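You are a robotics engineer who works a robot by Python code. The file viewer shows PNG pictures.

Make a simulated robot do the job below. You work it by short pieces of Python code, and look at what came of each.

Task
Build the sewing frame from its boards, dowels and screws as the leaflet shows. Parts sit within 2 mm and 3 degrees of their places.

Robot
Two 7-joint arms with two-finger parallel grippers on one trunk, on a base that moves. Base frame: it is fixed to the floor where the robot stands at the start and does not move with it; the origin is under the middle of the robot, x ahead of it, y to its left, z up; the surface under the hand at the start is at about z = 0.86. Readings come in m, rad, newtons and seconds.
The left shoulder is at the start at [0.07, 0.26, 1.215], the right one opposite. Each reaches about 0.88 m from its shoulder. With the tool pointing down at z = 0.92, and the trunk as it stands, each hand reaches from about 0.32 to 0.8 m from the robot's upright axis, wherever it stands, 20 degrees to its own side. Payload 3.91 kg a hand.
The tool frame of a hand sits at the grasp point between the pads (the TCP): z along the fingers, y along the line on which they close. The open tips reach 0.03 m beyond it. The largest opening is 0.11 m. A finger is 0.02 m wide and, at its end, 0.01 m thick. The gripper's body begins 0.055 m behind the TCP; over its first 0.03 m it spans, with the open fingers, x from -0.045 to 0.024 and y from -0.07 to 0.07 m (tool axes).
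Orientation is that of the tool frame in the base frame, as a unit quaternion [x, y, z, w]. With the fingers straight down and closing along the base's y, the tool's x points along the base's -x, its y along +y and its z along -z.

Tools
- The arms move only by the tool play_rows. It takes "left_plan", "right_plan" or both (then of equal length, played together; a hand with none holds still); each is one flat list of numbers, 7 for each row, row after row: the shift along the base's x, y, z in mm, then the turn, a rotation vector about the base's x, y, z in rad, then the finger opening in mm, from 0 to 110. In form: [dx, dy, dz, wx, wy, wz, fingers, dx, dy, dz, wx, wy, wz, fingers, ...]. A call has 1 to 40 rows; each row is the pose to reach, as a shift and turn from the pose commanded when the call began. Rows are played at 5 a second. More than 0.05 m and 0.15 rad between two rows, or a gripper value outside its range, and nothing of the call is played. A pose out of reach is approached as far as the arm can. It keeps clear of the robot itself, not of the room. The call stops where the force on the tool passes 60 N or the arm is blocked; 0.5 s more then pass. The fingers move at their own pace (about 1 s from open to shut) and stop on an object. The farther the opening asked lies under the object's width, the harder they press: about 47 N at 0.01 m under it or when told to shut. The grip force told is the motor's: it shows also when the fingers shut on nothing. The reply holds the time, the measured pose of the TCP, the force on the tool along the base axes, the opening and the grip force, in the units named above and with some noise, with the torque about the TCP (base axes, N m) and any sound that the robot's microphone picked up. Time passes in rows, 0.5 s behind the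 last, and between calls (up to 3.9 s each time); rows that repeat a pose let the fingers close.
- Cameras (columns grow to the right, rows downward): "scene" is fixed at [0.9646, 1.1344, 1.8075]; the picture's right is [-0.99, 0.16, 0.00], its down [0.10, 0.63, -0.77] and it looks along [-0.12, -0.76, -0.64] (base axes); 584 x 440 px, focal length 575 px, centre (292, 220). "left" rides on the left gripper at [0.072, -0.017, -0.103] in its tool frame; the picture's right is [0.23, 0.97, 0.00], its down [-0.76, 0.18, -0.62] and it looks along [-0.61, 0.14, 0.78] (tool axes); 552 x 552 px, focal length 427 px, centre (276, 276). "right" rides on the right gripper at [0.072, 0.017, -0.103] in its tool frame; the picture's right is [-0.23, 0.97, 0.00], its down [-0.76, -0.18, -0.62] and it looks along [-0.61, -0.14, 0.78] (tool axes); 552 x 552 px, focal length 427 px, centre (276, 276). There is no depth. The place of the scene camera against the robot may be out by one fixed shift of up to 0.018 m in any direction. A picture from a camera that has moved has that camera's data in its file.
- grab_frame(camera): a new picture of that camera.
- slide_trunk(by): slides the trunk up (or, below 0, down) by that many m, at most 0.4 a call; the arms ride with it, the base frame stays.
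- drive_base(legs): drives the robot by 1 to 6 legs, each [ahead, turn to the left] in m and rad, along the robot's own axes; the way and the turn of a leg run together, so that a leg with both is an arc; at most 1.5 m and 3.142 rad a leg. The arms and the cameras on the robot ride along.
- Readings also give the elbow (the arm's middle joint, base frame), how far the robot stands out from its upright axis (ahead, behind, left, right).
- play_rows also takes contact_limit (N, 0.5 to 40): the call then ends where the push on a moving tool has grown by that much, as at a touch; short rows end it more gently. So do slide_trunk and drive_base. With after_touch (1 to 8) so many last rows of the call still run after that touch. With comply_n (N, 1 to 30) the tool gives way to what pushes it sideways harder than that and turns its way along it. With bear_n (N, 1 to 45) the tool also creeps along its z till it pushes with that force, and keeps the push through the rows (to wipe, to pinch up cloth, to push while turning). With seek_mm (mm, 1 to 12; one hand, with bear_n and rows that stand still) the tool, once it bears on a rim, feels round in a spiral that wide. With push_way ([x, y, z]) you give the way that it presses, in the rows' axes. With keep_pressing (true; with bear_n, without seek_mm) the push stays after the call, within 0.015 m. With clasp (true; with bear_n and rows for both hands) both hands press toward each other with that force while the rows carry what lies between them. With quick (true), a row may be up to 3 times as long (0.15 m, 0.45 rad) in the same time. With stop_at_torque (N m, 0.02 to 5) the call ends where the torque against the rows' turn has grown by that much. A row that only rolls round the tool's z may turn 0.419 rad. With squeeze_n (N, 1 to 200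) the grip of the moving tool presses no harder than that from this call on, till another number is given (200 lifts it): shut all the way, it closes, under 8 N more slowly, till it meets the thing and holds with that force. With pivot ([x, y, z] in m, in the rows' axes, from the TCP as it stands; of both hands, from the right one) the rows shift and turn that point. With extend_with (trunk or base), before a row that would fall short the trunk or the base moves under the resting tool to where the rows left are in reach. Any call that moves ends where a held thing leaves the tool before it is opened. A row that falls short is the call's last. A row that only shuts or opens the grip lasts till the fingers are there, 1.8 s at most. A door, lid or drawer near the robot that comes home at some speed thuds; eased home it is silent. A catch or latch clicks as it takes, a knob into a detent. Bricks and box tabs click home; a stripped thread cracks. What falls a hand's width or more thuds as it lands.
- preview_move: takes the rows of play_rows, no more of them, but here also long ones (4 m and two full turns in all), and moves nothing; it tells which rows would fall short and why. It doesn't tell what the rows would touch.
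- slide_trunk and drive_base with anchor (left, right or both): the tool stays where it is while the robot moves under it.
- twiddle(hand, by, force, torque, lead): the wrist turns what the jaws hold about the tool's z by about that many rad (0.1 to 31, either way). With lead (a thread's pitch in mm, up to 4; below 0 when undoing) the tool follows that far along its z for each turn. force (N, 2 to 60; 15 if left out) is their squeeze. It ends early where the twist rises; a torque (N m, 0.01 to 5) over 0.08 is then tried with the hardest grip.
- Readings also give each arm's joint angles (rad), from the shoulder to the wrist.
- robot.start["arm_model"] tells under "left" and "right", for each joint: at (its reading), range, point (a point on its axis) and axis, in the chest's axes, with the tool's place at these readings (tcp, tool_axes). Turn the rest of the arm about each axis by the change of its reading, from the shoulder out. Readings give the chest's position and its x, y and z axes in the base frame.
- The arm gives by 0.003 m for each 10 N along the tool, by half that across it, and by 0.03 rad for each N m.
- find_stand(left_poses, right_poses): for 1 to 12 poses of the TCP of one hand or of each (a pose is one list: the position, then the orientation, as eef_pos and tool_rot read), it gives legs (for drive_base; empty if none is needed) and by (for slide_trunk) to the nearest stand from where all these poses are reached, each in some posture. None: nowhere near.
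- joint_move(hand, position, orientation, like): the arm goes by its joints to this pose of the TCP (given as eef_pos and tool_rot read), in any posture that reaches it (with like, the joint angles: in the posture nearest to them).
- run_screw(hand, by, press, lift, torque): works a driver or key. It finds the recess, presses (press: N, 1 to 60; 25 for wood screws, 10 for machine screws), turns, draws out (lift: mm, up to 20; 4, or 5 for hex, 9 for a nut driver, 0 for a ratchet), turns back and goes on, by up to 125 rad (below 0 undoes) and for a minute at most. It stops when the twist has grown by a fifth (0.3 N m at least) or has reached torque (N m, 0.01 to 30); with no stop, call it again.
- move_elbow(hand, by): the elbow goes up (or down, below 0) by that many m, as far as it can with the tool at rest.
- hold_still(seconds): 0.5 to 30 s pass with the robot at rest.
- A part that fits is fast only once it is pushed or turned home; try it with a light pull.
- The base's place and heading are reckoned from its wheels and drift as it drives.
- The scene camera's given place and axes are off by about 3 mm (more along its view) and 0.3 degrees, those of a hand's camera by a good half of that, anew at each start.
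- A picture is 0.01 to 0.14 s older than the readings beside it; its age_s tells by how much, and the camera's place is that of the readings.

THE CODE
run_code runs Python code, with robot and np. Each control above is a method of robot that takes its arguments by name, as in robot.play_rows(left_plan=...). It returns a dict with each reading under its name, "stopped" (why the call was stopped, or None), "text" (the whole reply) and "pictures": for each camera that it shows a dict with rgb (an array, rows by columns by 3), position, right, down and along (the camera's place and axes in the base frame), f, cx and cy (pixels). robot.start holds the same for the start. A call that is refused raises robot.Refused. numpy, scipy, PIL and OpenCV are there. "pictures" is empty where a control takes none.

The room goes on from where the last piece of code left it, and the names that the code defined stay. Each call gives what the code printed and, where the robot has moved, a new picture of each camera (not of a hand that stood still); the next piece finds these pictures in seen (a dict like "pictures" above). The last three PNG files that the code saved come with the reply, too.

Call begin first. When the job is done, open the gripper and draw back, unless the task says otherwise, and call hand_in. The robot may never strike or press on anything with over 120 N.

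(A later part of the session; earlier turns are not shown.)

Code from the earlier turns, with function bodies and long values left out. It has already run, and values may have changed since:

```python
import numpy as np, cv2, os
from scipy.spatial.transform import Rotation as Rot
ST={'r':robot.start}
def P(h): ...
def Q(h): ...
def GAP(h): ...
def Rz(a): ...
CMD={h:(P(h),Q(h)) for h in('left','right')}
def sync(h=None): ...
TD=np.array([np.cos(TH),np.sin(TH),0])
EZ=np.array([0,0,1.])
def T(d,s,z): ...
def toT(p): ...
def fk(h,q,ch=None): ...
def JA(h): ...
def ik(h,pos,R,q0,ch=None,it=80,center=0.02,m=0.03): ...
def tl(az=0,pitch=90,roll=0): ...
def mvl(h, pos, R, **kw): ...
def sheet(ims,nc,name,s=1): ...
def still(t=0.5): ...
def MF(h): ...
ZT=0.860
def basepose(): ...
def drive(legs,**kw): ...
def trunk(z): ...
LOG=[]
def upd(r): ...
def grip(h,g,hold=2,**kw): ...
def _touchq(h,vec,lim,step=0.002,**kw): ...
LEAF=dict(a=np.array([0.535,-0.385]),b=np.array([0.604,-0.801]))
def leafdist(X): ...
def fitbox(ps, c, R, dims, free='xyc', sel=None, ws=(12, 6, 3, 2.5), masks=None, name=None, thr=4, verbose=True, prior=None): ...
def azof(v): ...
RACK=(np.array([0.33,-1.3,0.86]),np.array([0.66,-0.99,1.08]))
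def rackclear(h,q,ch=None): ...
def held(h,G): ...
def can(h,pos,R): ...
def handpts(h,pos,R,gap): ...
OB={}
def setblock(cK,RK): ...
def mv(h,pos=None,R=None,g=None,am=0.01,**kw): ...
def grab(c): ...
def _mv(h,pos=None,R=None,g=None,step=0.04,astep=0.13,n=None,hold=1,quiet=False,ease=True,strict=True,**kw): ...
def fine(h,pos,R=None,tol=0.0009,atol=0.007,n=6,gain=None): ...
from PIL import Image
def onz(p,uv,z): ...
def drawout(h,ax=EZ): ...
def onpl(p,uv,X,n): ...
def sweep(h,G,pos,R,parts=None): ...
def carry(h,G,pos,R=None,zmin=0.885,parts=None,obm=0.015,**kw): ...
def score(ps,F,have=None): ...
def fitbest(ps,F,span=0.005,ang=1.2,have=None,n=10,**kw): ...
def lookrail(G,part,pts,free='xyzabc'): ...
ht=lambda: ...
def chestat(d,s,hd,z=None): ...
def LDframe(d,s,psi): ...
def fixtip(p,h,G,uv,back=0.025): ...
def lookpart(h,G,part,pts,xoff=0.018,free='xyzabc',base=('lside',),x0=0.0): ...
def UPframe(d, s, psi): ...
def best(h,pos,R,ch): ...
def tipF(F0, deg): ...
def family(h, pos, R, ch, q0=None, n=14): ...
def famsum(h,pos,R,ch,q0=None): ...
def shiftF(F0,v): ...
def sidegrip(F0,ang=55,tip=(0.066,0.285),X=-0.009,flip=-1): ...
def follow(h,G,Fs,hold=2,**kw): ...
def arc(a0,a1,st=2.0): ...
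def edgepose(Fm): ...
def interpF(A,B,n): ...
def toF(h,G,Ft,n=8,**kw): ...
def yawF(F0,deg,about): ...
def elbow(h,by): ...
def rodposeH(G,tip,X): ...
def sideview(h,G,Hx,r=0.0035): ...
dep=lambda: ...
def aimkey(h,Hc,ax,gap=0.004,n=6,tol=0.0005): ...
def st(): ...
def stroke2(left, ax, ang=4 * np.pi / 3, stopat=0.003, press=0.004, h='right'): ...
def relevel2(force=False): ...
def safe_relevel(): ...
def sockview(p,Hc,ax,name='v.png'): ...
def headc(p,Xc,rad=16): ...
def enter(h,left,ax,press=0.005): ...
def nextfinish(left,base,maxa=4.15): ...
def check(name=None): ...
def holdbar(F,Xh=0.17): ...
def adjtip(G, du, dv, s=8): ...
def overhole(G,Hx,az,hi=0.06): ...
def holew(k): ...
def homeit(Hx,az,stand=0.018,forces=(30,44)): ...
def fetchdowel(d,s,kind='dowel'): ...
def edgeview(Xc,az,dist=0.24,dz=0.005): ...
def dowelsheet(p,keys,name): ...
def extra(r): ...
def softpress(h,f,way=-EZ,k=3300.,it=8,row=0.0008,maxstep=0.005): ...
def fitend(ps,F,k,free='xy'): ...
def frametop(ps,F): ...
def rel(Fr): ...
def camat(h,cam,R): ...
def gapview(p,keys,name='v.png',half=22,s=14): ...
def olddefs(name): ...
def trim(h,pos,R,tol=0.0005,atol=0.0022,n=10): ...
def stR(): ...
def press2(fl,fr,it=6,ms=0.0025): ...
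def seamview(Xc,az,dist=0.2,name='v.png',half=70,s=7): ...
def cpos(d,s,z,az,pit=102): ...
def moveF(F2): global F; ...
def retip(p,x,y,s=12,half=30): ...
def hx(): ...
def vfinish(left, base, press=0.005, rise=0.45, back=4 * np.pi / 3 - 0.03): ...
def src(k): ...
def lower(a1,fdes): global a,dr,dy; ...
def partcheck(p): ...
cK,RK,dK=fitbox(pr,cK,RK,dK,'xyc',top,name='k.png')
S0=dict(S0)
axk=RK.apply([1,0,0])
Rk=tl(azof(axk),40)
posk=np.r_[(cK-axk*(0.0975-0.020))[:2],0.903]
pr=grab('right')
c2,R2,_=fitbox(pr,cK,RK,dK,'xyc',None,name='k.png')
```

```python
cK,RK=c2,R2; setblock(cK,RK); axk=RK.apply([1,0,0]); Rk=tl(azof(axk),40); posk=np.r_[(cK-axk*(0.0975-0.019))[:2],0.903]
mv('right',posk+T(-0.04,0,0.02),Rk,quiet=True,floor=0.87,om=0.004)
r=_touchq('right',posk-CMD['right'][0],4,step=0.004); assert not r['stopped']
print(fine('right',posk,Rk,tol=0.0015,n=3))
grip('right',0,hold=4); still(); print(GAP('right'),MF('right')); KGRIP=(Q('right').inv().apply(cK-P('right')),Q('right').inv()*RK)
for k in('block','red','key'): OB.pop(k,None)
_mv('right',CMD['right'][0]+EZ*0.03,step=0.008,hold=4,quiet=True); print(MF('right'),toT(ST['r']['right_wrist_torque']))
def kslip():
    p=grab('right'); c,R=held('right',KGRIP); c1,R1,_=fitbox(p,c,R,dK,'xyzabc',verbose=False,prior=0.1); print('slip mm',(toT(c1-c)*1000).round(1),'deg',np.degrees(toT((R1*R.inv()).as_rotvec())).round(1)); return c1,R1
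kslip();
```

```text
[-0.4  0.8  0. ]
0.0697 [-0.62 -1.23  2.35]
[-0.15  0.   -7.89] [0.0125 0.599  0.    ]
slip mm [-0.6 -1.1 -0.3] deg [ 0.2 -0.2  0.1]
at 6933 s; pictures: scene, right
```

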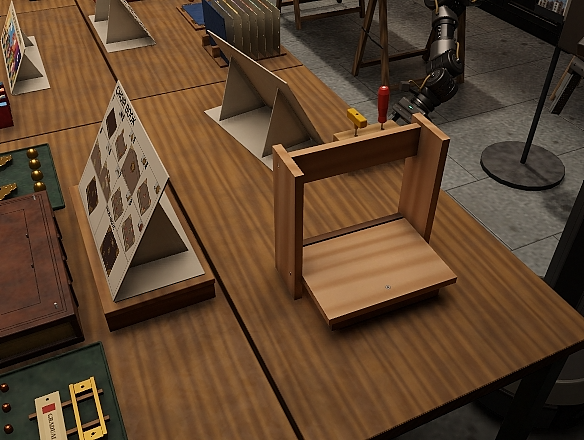

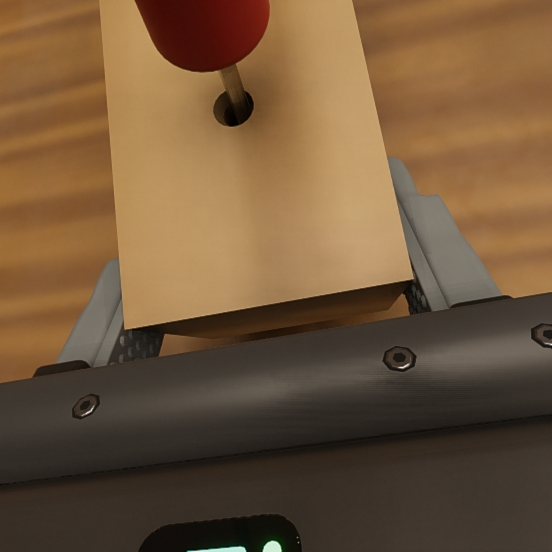

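```python
mv('right',T(0.40,-0.28,1.05),step=0.02,quiet=True)
mv('right',T(0.47,-0.27,1.30),step=0.025,quiet=True,hold=2); print(JA('right').round(2),toT(ST['r']['right_elbow'])); kslip()
print(toT(P('left')),ST['r']['stands out'])
d1,s1,a1=basepose(); drive([[0,np.pi/2-a1]]); print(basepose()); kslip();
```

```text
[ 1.94  0.86 -1.69  2.11 -1.23 -0.52 -0.45] [ 0.1841 -0.5     1.4774]
slip mm [-0.4 -0.6 -0.3] deg [ 0.2 -0.3  0.1]
[0.3799 0.2781 1.3109] [0.635, 0.284, 0.545, 0.597]
(np.float64(-0.12548088364481766), np.float64(0.03547883650453791), np.float64(1.6429833074368903))
slip mm [ 0.  -1.2 -0.6] deg [0.3 0.2 0.2]
at 6945 s; pictures: scene, right, left
```

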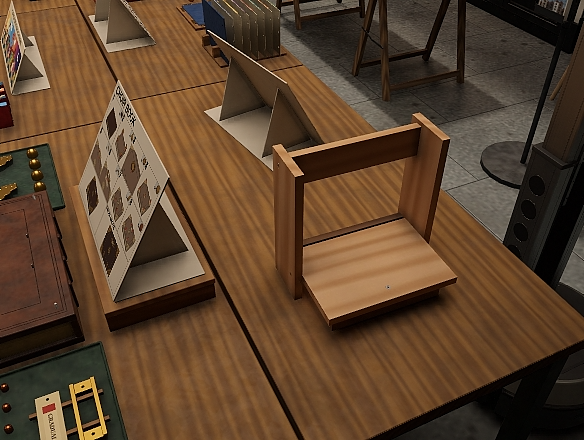

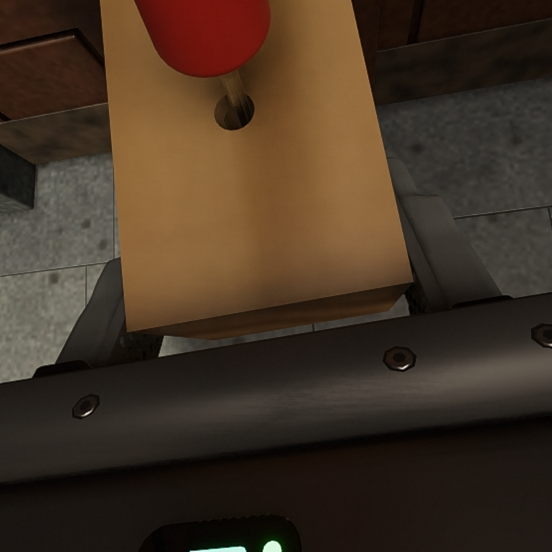

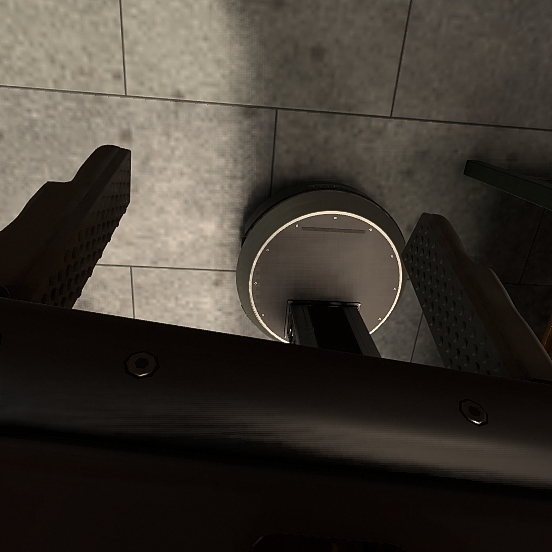

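```python
drive([[-0.59,0]]); d1,s1,a1=basepose(); print(basepose())
drive([[0,-a1*0.96]]); print(basepose()); kslip(); print(toT(P('right')),toT(P('left')))
```

```text
(np.float64(-0.08567716557648691), np.float64(-0.550556003780523), np.float64(1.6229833074368902))
(np.float64(-0.08120975249457983), np.float64(-0.5512923599142011), np.float64(0.04398330743689027))
slip mm [-1.2 -1.  -1.1] deg [ 0.3 -0.5  0.3]
[ 0.5298 -0.8151  1.2943] [ 0.4023 -0.2752  1.3103]
at 6954 s; pictures: scene, right, left
```

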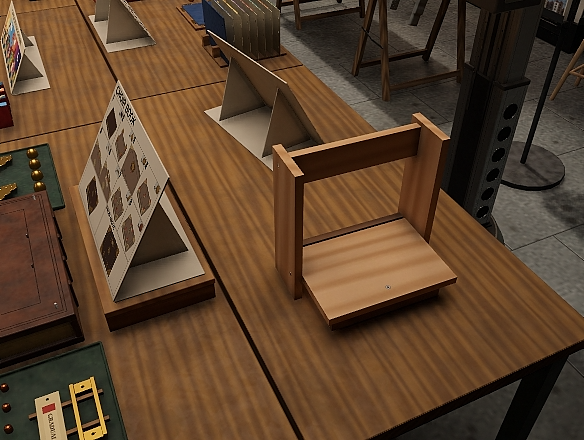

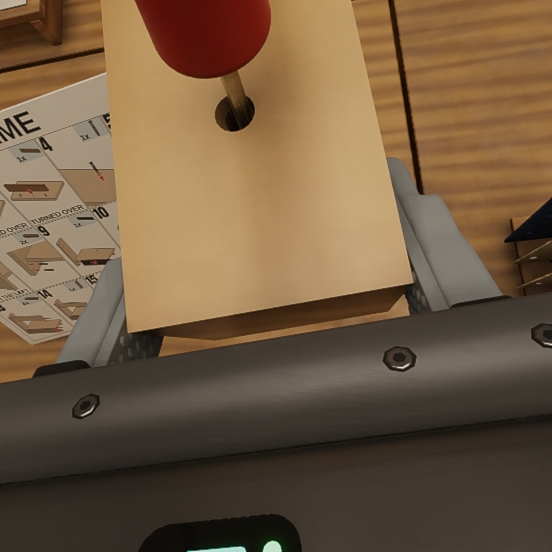

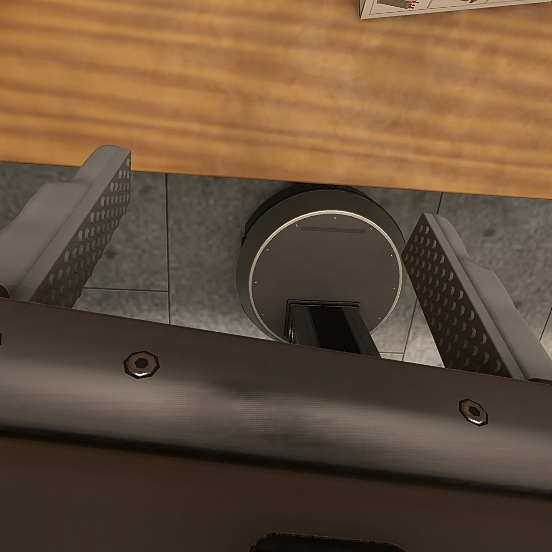

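```python
l0=grab('left'); print('corner a',toT(onz(l0,(360.5,19),ZT+0.002)))
r0=grab('right'); print('seam',toT(onz(r0,(391,5),ZT)),toT(onz(r0,(421,190),ZT)))
mvl('left',T(0.46,-0.50,1.22),tl(-45,45),quiet=True,hold=3,g=108); l1=grab('left'); print(JA('left').round(2))
Image.fromarray(l1['rgb']).resize((1104,1104),Image.BICUBIC).save('a.png')
```

```text
corner a [ 0.5343 -0.384   0.862 ]
seam [ 1.0008 -0.9287  0.86  ] [ 0.7126 -0.9421  0.86  ]
[ 1.92  0.43 -1.95  2.07 -0.65 -0.38 -0.85]
at 6958 s; pictures: scene, left, a.png
```

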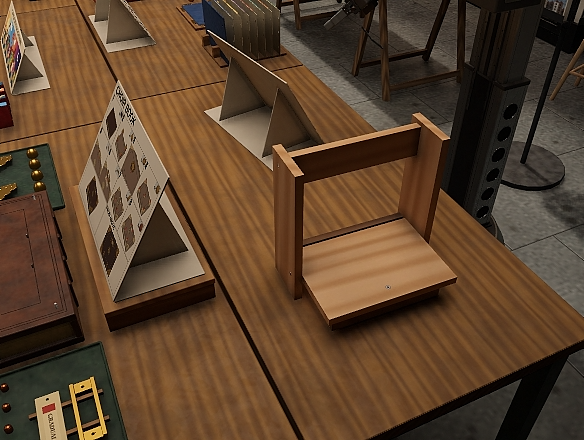

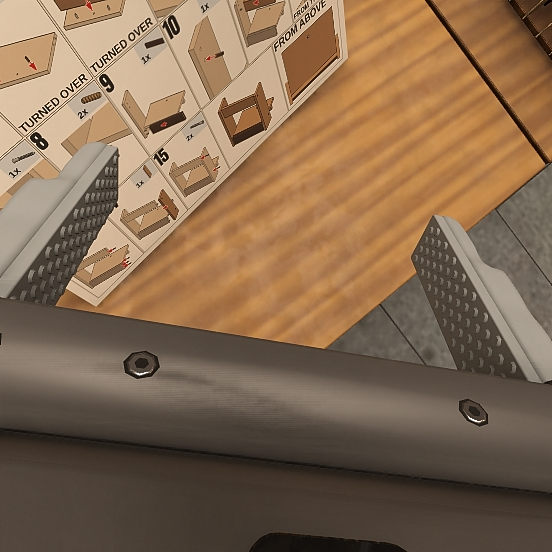

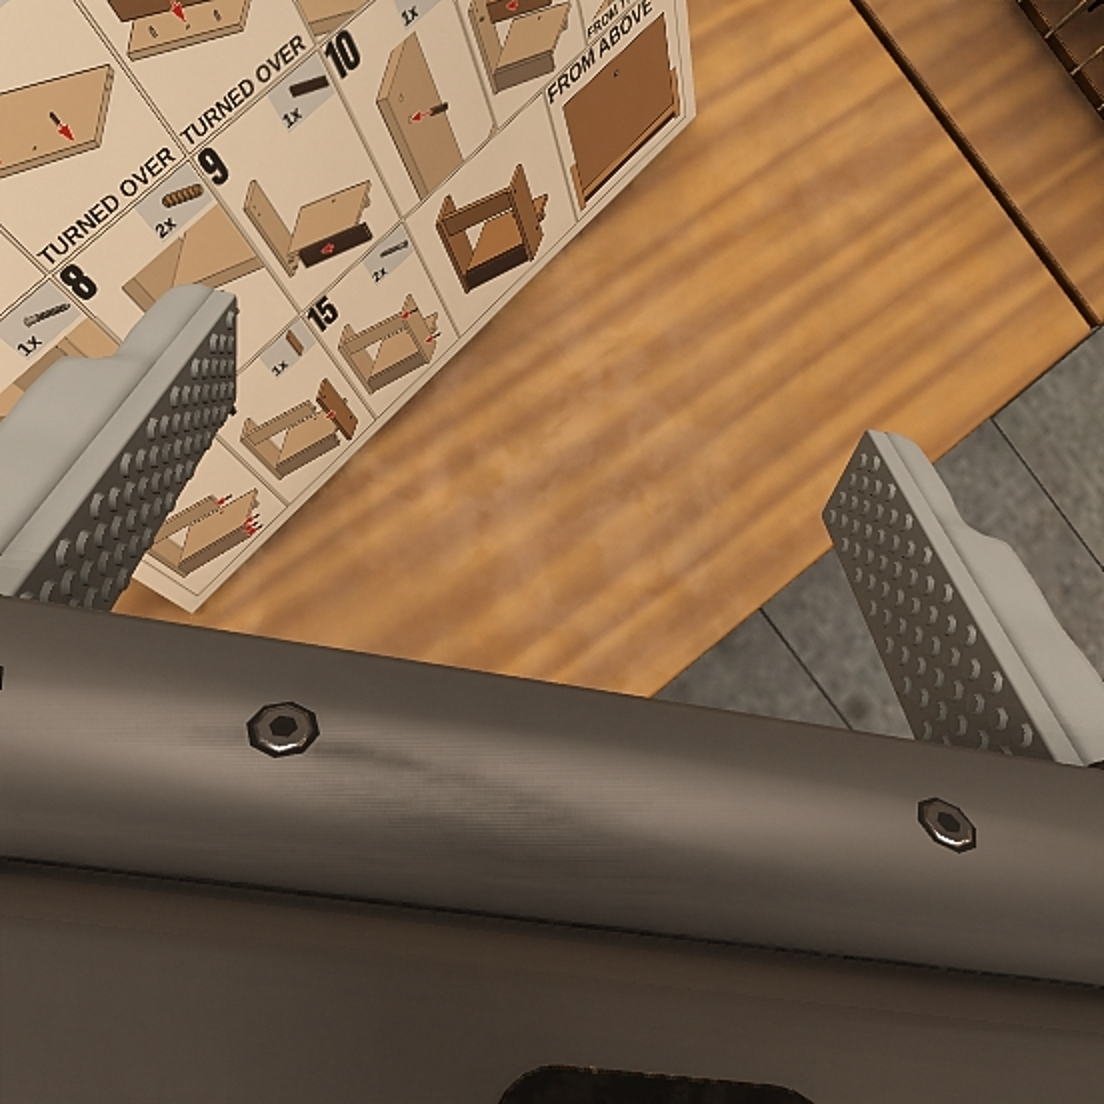

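```python
A_=toT(onz(l1,np.array([193,612])/2,ZT+0.002))[:2]; B_=toT(onz(l1,np.array([696,116])/2,ZT+0.002))[:2]; print(A_,B_,np.linalg.norm(A_-B_))
print('seam',toT(onz(l1,np.array([857,2])/2,ZT)),toT(onz(l1,np.array([1095,324])/2,ZT)),'rack',toT(onz(l1,np.array([1020,3])/2,ZT+0.02)),toT(onz(l1,np.array([1103,120])/2,ZT+0.02)))
a0_,b0_=np.array([0.535,-0.385]),np.array([0.604,-0.801]); th=np.arctan2(*(B_-A_)[::-1])-np.arctan2(*(b0_-a0_)[::-1]); print('turn deg',np.degrees(th))
M=np.array([[np.cos(th),-np.sin(th)],[np.sin(th),np.cos(th)]]); old2new=lambda x:0.5*(A_+B_)+M@(np.array(x)-0.5*(a0_+b0_))
LEAF['a'],LEAF['b']=A_,B_
print([l['right_eef_pos'] for l in LOG if 799<l['t']<815 and 'right_eef_pos' in l and l['right_finger_gap']<0.075 and l['right_finger_gap']>0.06][:2])
gl=[l for l in LOG if 799<l['t']<820 and 'right_eef_pos' in l and 0.06<l['right_finger_gap']<0.075][0]
g0=toT(np.array(gl['right_eef_pos'])); az0=azof(Rot.from_quat(gl['right_tool_rot']).apply([0,0,1])); print('old grip',g0,az0)
gn=old2new(g0[:2]); azn=az0+np.degrees(th); pT=T(gn[0],gn[1],0.903); RT=tl(azn,40); print(gn,azn)
d1,s1,a1=basepose()
for dd in (0,0.03,0.06):
    ch=chestat(d1+dd,s1,a1,1.38); q,e=ik('right',pT,RT,np.array([0.9,0.6,-1.6,1.0,0.2,-0.5,-1.6]),ch,center=0.002); print(dd,q.round(2),round(e,4),rackclear('right',q,ch),toT(fk('right',q,ch)[2][3]).round(2))
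print('old q',gl['right_joint angles'],toT(np.array(gl['right_elbow'])),'hand-leaflet',leafdist(handpts('right',pT,RT,0.096)).min())
```

```text
[ 0.5341 -0.3833] [ 0.6213 -0.7978] 0.4234884342816632
seam [ 0.6312 -0.9438  0.86  ] [ 0.3657 -0.9543  0.86  ] rack [ 0.5682 -1.0268  0.88  ] [ 0.4739 -1.0286  0.88  ]
turn deg 2.471374621798414
[[0.8809, -0.6722, 0.9039], [0.881, -0.6714, 0.9351]]
old grip [ 0.6661 -0.8855  0.9039] 1.1282470438344738
[ 0.6869 -0.8786] 3.599621665632888
0 [ 1.    0.54 -1.55  0.85 -0.14 -0.3  -1.55] 0.0 0.049 [ 0.29 -0.97  1.2 ]
0.03 [ 0.97  0.63 -1.56  1.05 -0.11 -0.4  -1.55] 0.0 0.033 [ 0.31 -1.    1.2 ]
0.06 [ 0.94  0.7  -1.56  1.2  -0.08 -0.49 -1.55] 0.0 0.021 [ 0.32 -1.02  1.2 ]
old q [1.21, 0.559, -2.112, 1.108, -0.019, -0.447, -1.124] [ 0.3274 -0.9898  1.2465] hand-leaflet 0.02854583725359051
at 6958 s; pictures: none, as the robot has not moved
```

```python
RACK[1][1]=-1.022
mv('left',T(0.44,-0.42,1.28),tl(-40,50),quiet=True)
drive([[0.03,0]]); print(basepose())
pT=T(gn[0]+0.001,gn[1]-0.002,0.903); RT=tl(azn,39.5)
for dz in (0.35,0.25,0.15,0.07,0.025):
    mv('right',pT+EZ*dz,RT,step=0.02,quiet=True,hold=2,floor=0.87,lm=0.008)
    print(dz,JA('right').round(2),'rack',rackclear('right',JA('right')),'leaf %.3f'%leafdist(handpts('right',P('right'),Q('right'),0.07)).min(),MF('right').round(1))
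    assert rackclear('right',JA('right'))>0.015
kslip(); sc=grab('scene')
sheet([cv2.resize(S0['rgb'][20:120,150:270],None,fx=7,fy=7,interpolation=cv2.INTER_CUBIC),cv2.resize(sc['rgb'][20:120,150:270],None,fx=7,fy=7,interpolation=cv2.INTER_CUBIC)],2,'v.png')
```

```text
(np.float64(-0.05467637559377424), np.float64(-0.5533490344727535), np.float64(0.04198330743689027))
0.35 [ 1.79  0.84 -1.74  1.58 -0.87 -0.42 -0.96] rack 0.273 leaf 0.127 [ 0.4 -0.2 -8. ]
0.25 [ 1.59  0.84 -1.77  1.56 -0.64 -0.51 -1.06] rack 0.186 leaf 0.078 [-0.1  0.  -8.1]
0.15 [ 1.43  0.79 -1.88  1.44 -0.35 -0.52 -1.17] rack 0.111 leaf 0.055 [ 0.4  0.1 -7.8]
0.07 [ 1.27  0.71 -1.91  1.28 -0.17 -0.48 -1.24] rack 0.056 leaf 0.046 [ 0.4  0.2 -8.1]
0.025 [ 1.19  0.66 -1.92  1.15 -0.08 -0.43 -1.27] rack 0.037 leaf 0.044 [ 0.2  0.3 -7.8]
slip mm [-2.2 -0.9 -1.8] deg [ 0.2 -0.7  0.2]
at 6972 s; pictures: scene, right, left, v.png
```

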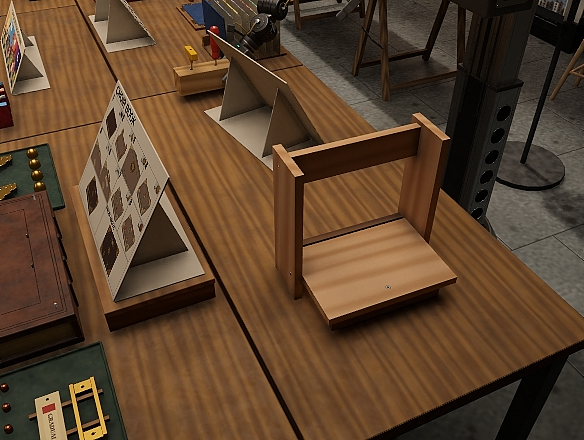

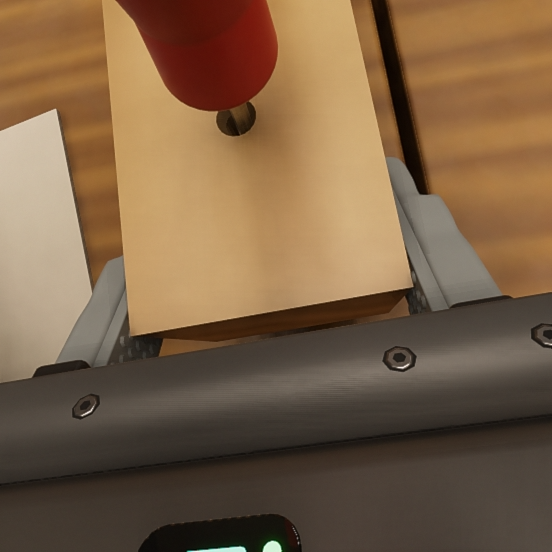

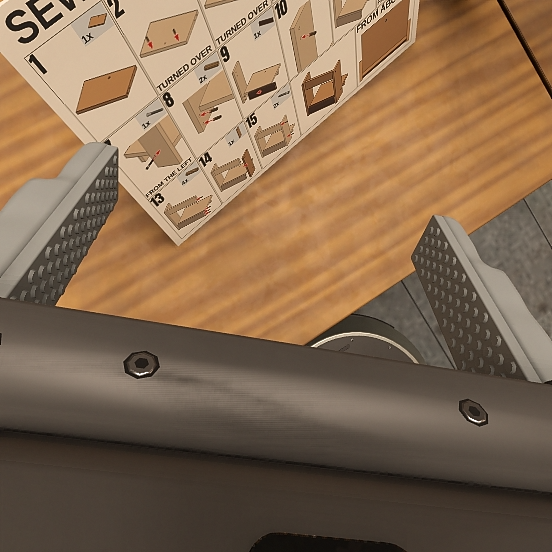

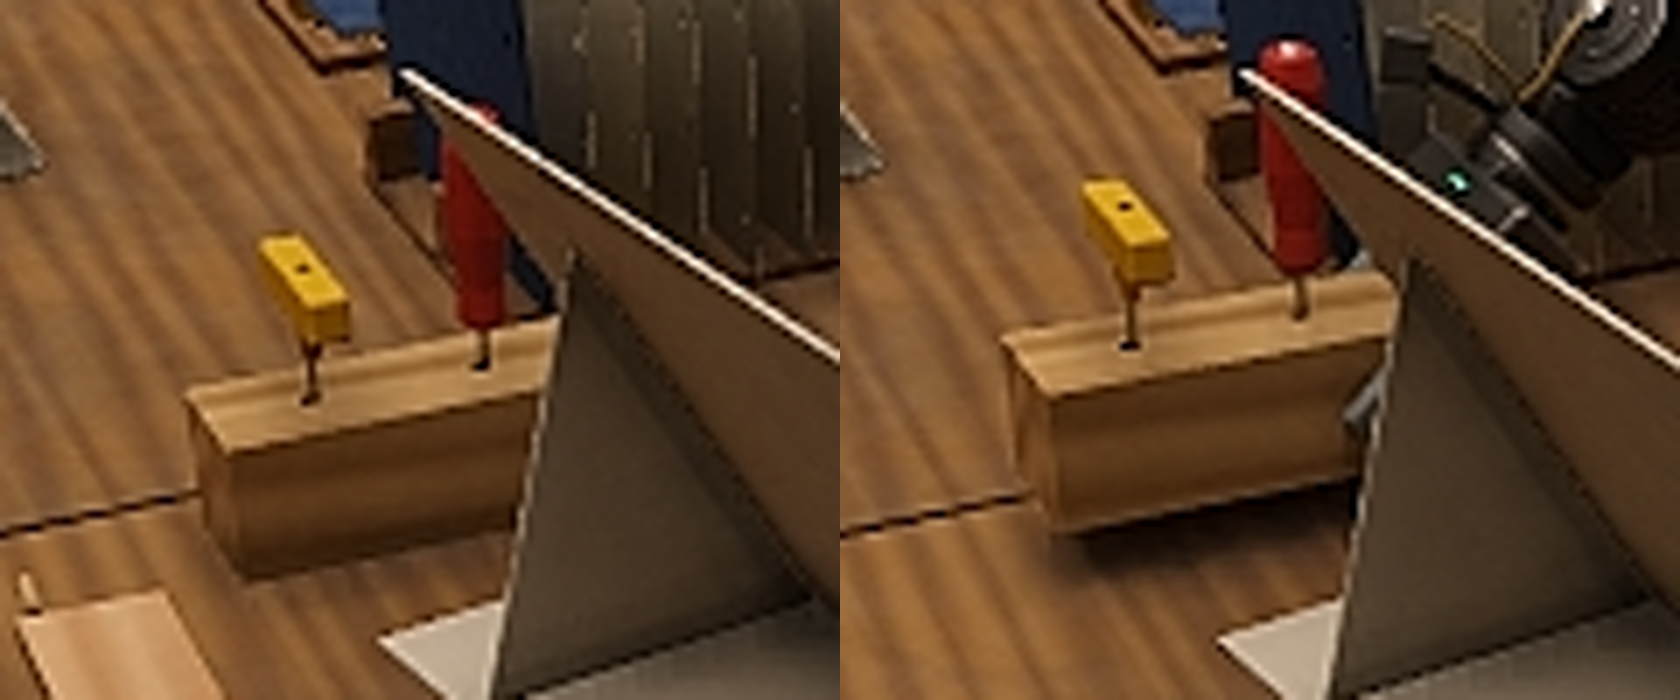

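```python
o=np.array([150,20]); hz=held('right',KGRIP)[0][2]+0.035; print(hz)
E=[]
for u0_,u1_ in (((310,402),(290,346)),((482,366),(460,316)),((232,455),(210,398))):
    e=onz(S0,o+np.array(u0_)/7,0.93)-onz(S0,o+np.array(u1_)/7,hz); e[2]=0; E.append(e); print((toT(e)*1000).round(1))
e=np.mean(E,0); assert np.linalg.norm(e)<0.02
mv('right',pT+e+EZ*0.012,RT,quiet=True,hold=3,floor=0.87,lm=0.008); print(rackclear('right',JA('right')),MF('right'))
r=_touchq('right',[0,0,-0.02],7.5,step=0.001); still(); print(r['stopped'],MF('right'),toT(ST['r']['right_wrist_torque']),toT(P('right')))
```

```text
0.9574986116059867
[-5.   5.9  0. ]
[-8.6  0.8  0. ]
[-5.4  6.2  0. ]
0.033 [ 0.14 -0.33 -7.84]
stopped in row 14 (right hand): the force on the tool changed by as much as was asked; the commanded pose now lies on the row's line, as far along as the tool got [-0.26 -0.19 -3.18] [-0.1307  0.6808  0.01  ] [ 0.6808 -0.8772  0.9062]
at 6977 s; pictures: scene, right
```

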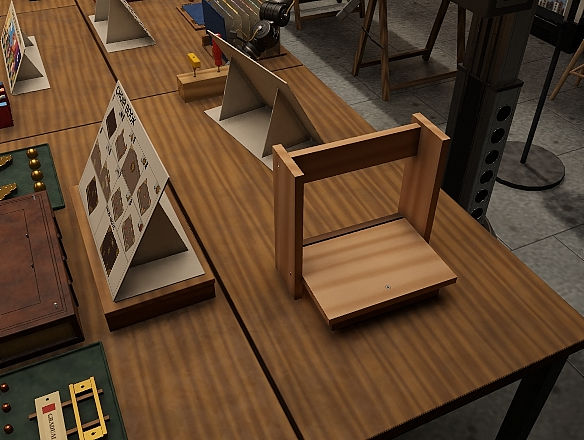

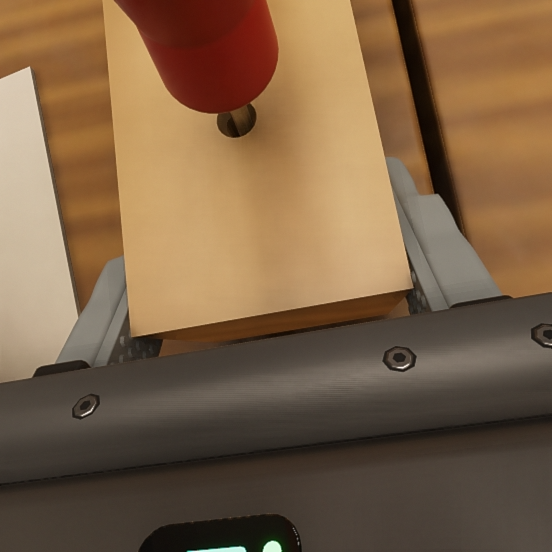

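```python
for pit in (40.3,41.0):
    _mv('right',CMD['right'][0]-EZ*0.0006,tl(azn,pit),n=2,hold=3,quiet=True); tq=toT(ST['r']['right_wrist_torque']); print(MF('right').round(1),tq.round(2))
    if tq[1]<0.25: break
grip('right',76,hold=2); grip('right',88,hold=1); still(); sync('right'); print(MF('right').round(1))
bk=-Rz(azn).apply(TD)
_mv('right',CMD['right'][0]+bk*0.065+EZ*0.035,step=0.015,quiet=True,hold=2); print('rack',rackclear('right',JA('right')),'leaf',leafdist(handpts('right',P('right'),Q('right'),0.088)).min())
sc=grab('scene')
sheet([cv2.resize(S0['rgb'][20:120,150:270],None,fx=7,fy=7,interpolation=cv2.INTER_CUBIC),cv2.resize(sc['rgb'][20:120,150:270],None,fx=7,fy=7,interpolation=cv2.INTER_CUBIC)],2,'v.png')
```

```text
[ 0.8  0.3 -1.3] [-0.05  0.69 -0.02]
[ 0.2 -0.6 -2.9] [0.11 0.78 0.06]
[-0.  -0.3  0.4]
rack 0.027 leaf 0.035858433549384915
at 6985 s; pictures: scene, right, v.png
```

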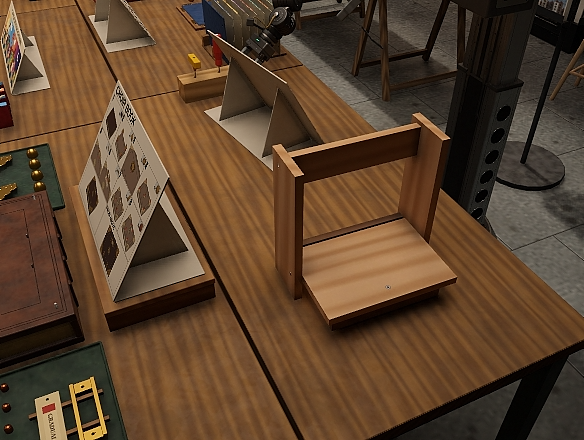

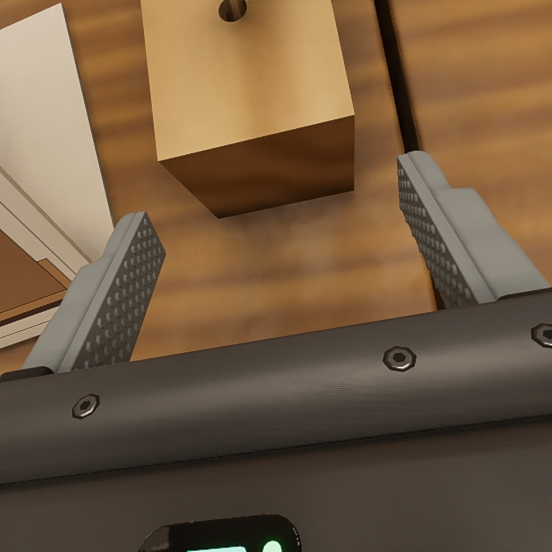

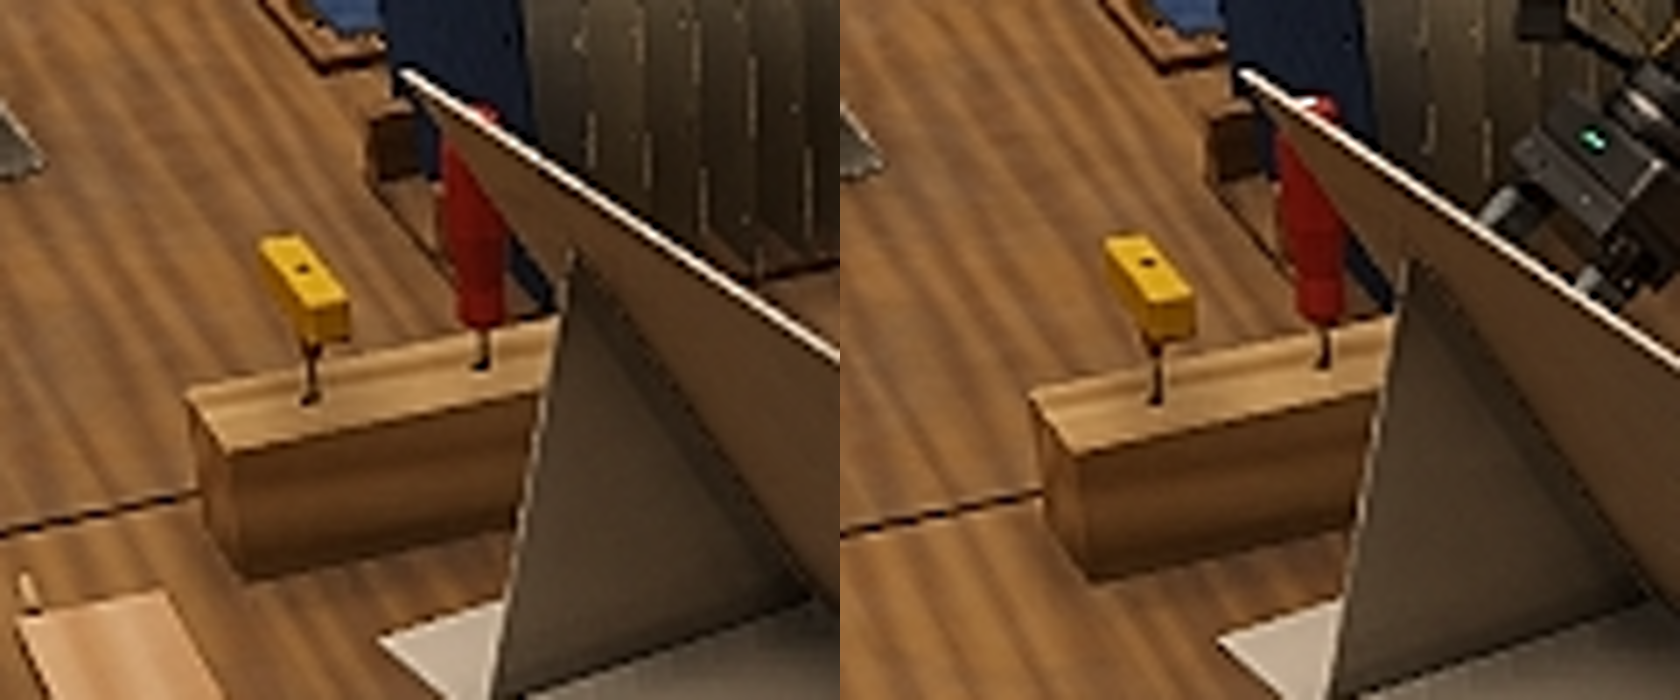

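```python
for dz,dd in ((0.08,0.0),(0.10,0.02),(0.12,0.05)):
    mv('right',CMD['right'][0]+EZ*dz+bk*dd,quiet=True,g=100,lm=0.008); print('rack',rackclear('right',JA('right')))
mv('right',T(0.45,-0.80,1.28),tl(0,65),quiet=True,hold=2)
drive([[-0.12,0]]); print(basepose())
mv('left',T(0.33,-0.22,1.30),tl(40,30),quiet=True,hold=3)
r=upd(robot.hold_still(seconds=2)); print(r['text'][-250:],GAP('left'),GAP('right'))
sc=grab('scene'); df=np.abs(cv2.GaussianBlur(sc['rgb'].astype(float),(0,0),1)-cv2.GaussianBlur(S0['rgb'].astype(float),(0,0),1)).max(2)
sheet([cv2.resize(sc['rgb'],None,fx=1.6,fy=1.6),cv2.resize(np.repeat(np.clip(df*4,0,255).astype(np.uint8)[...,None],3,2),None,fx=1.6,fy=1.6)],2,'v.png')
```

```text
rack 0.082
rack 0.159
rack 0.259
(np.float64(-0.17020896161452986), np.float64(-0.5571268072764974), np.float64(0.045983307436890275))
robot x, y, heading: [-0.0132, -0.5824, 0.32]
stands out: [0.581, 0.284, 0.384, 0.559]
chest position: [-0.0175, -0.5839, 1.376]
chest axes: [[0.949, 0.3152, -0.0002], [-0.3152, 0.949, 0.0001], [0.0002, 0.0, 1.0]]
stops so far: 3, the hardest at 95 N 0.1076 0.0998
at 7000 s; pictures: scene, right, left, v.png
```

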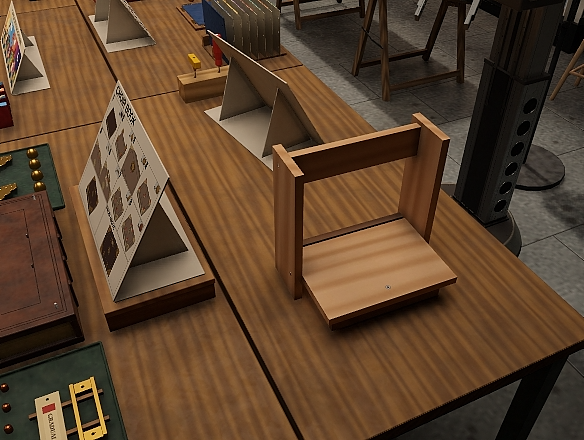

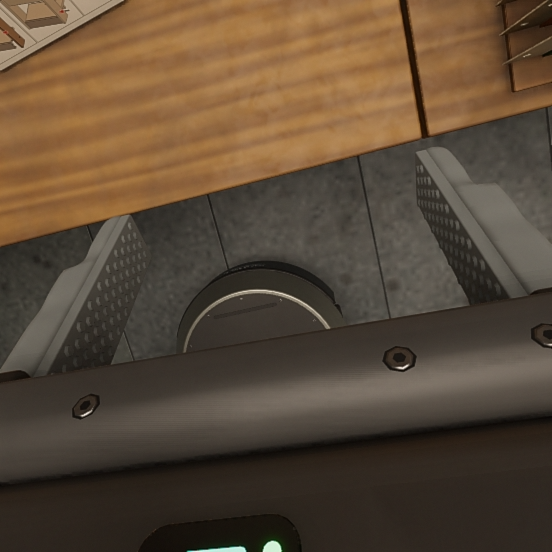

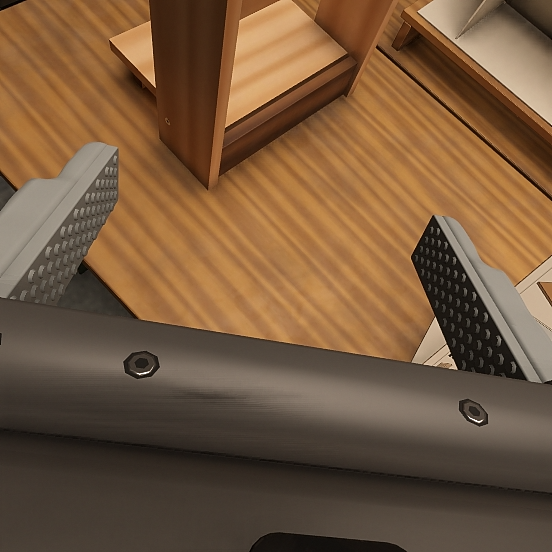

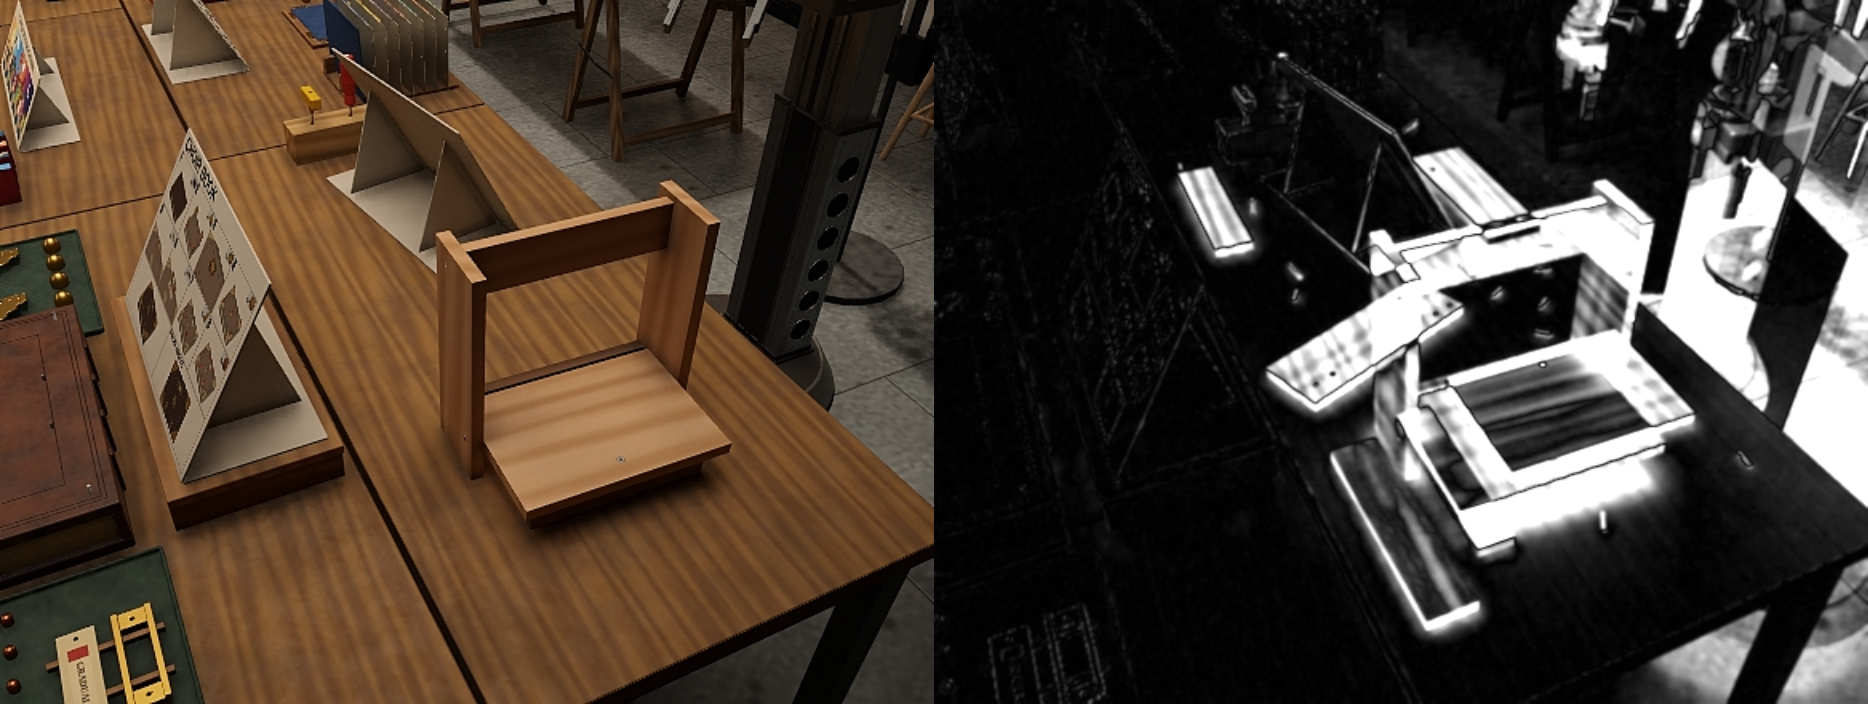

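Request:
hand_in()

```text
Handed in.
```

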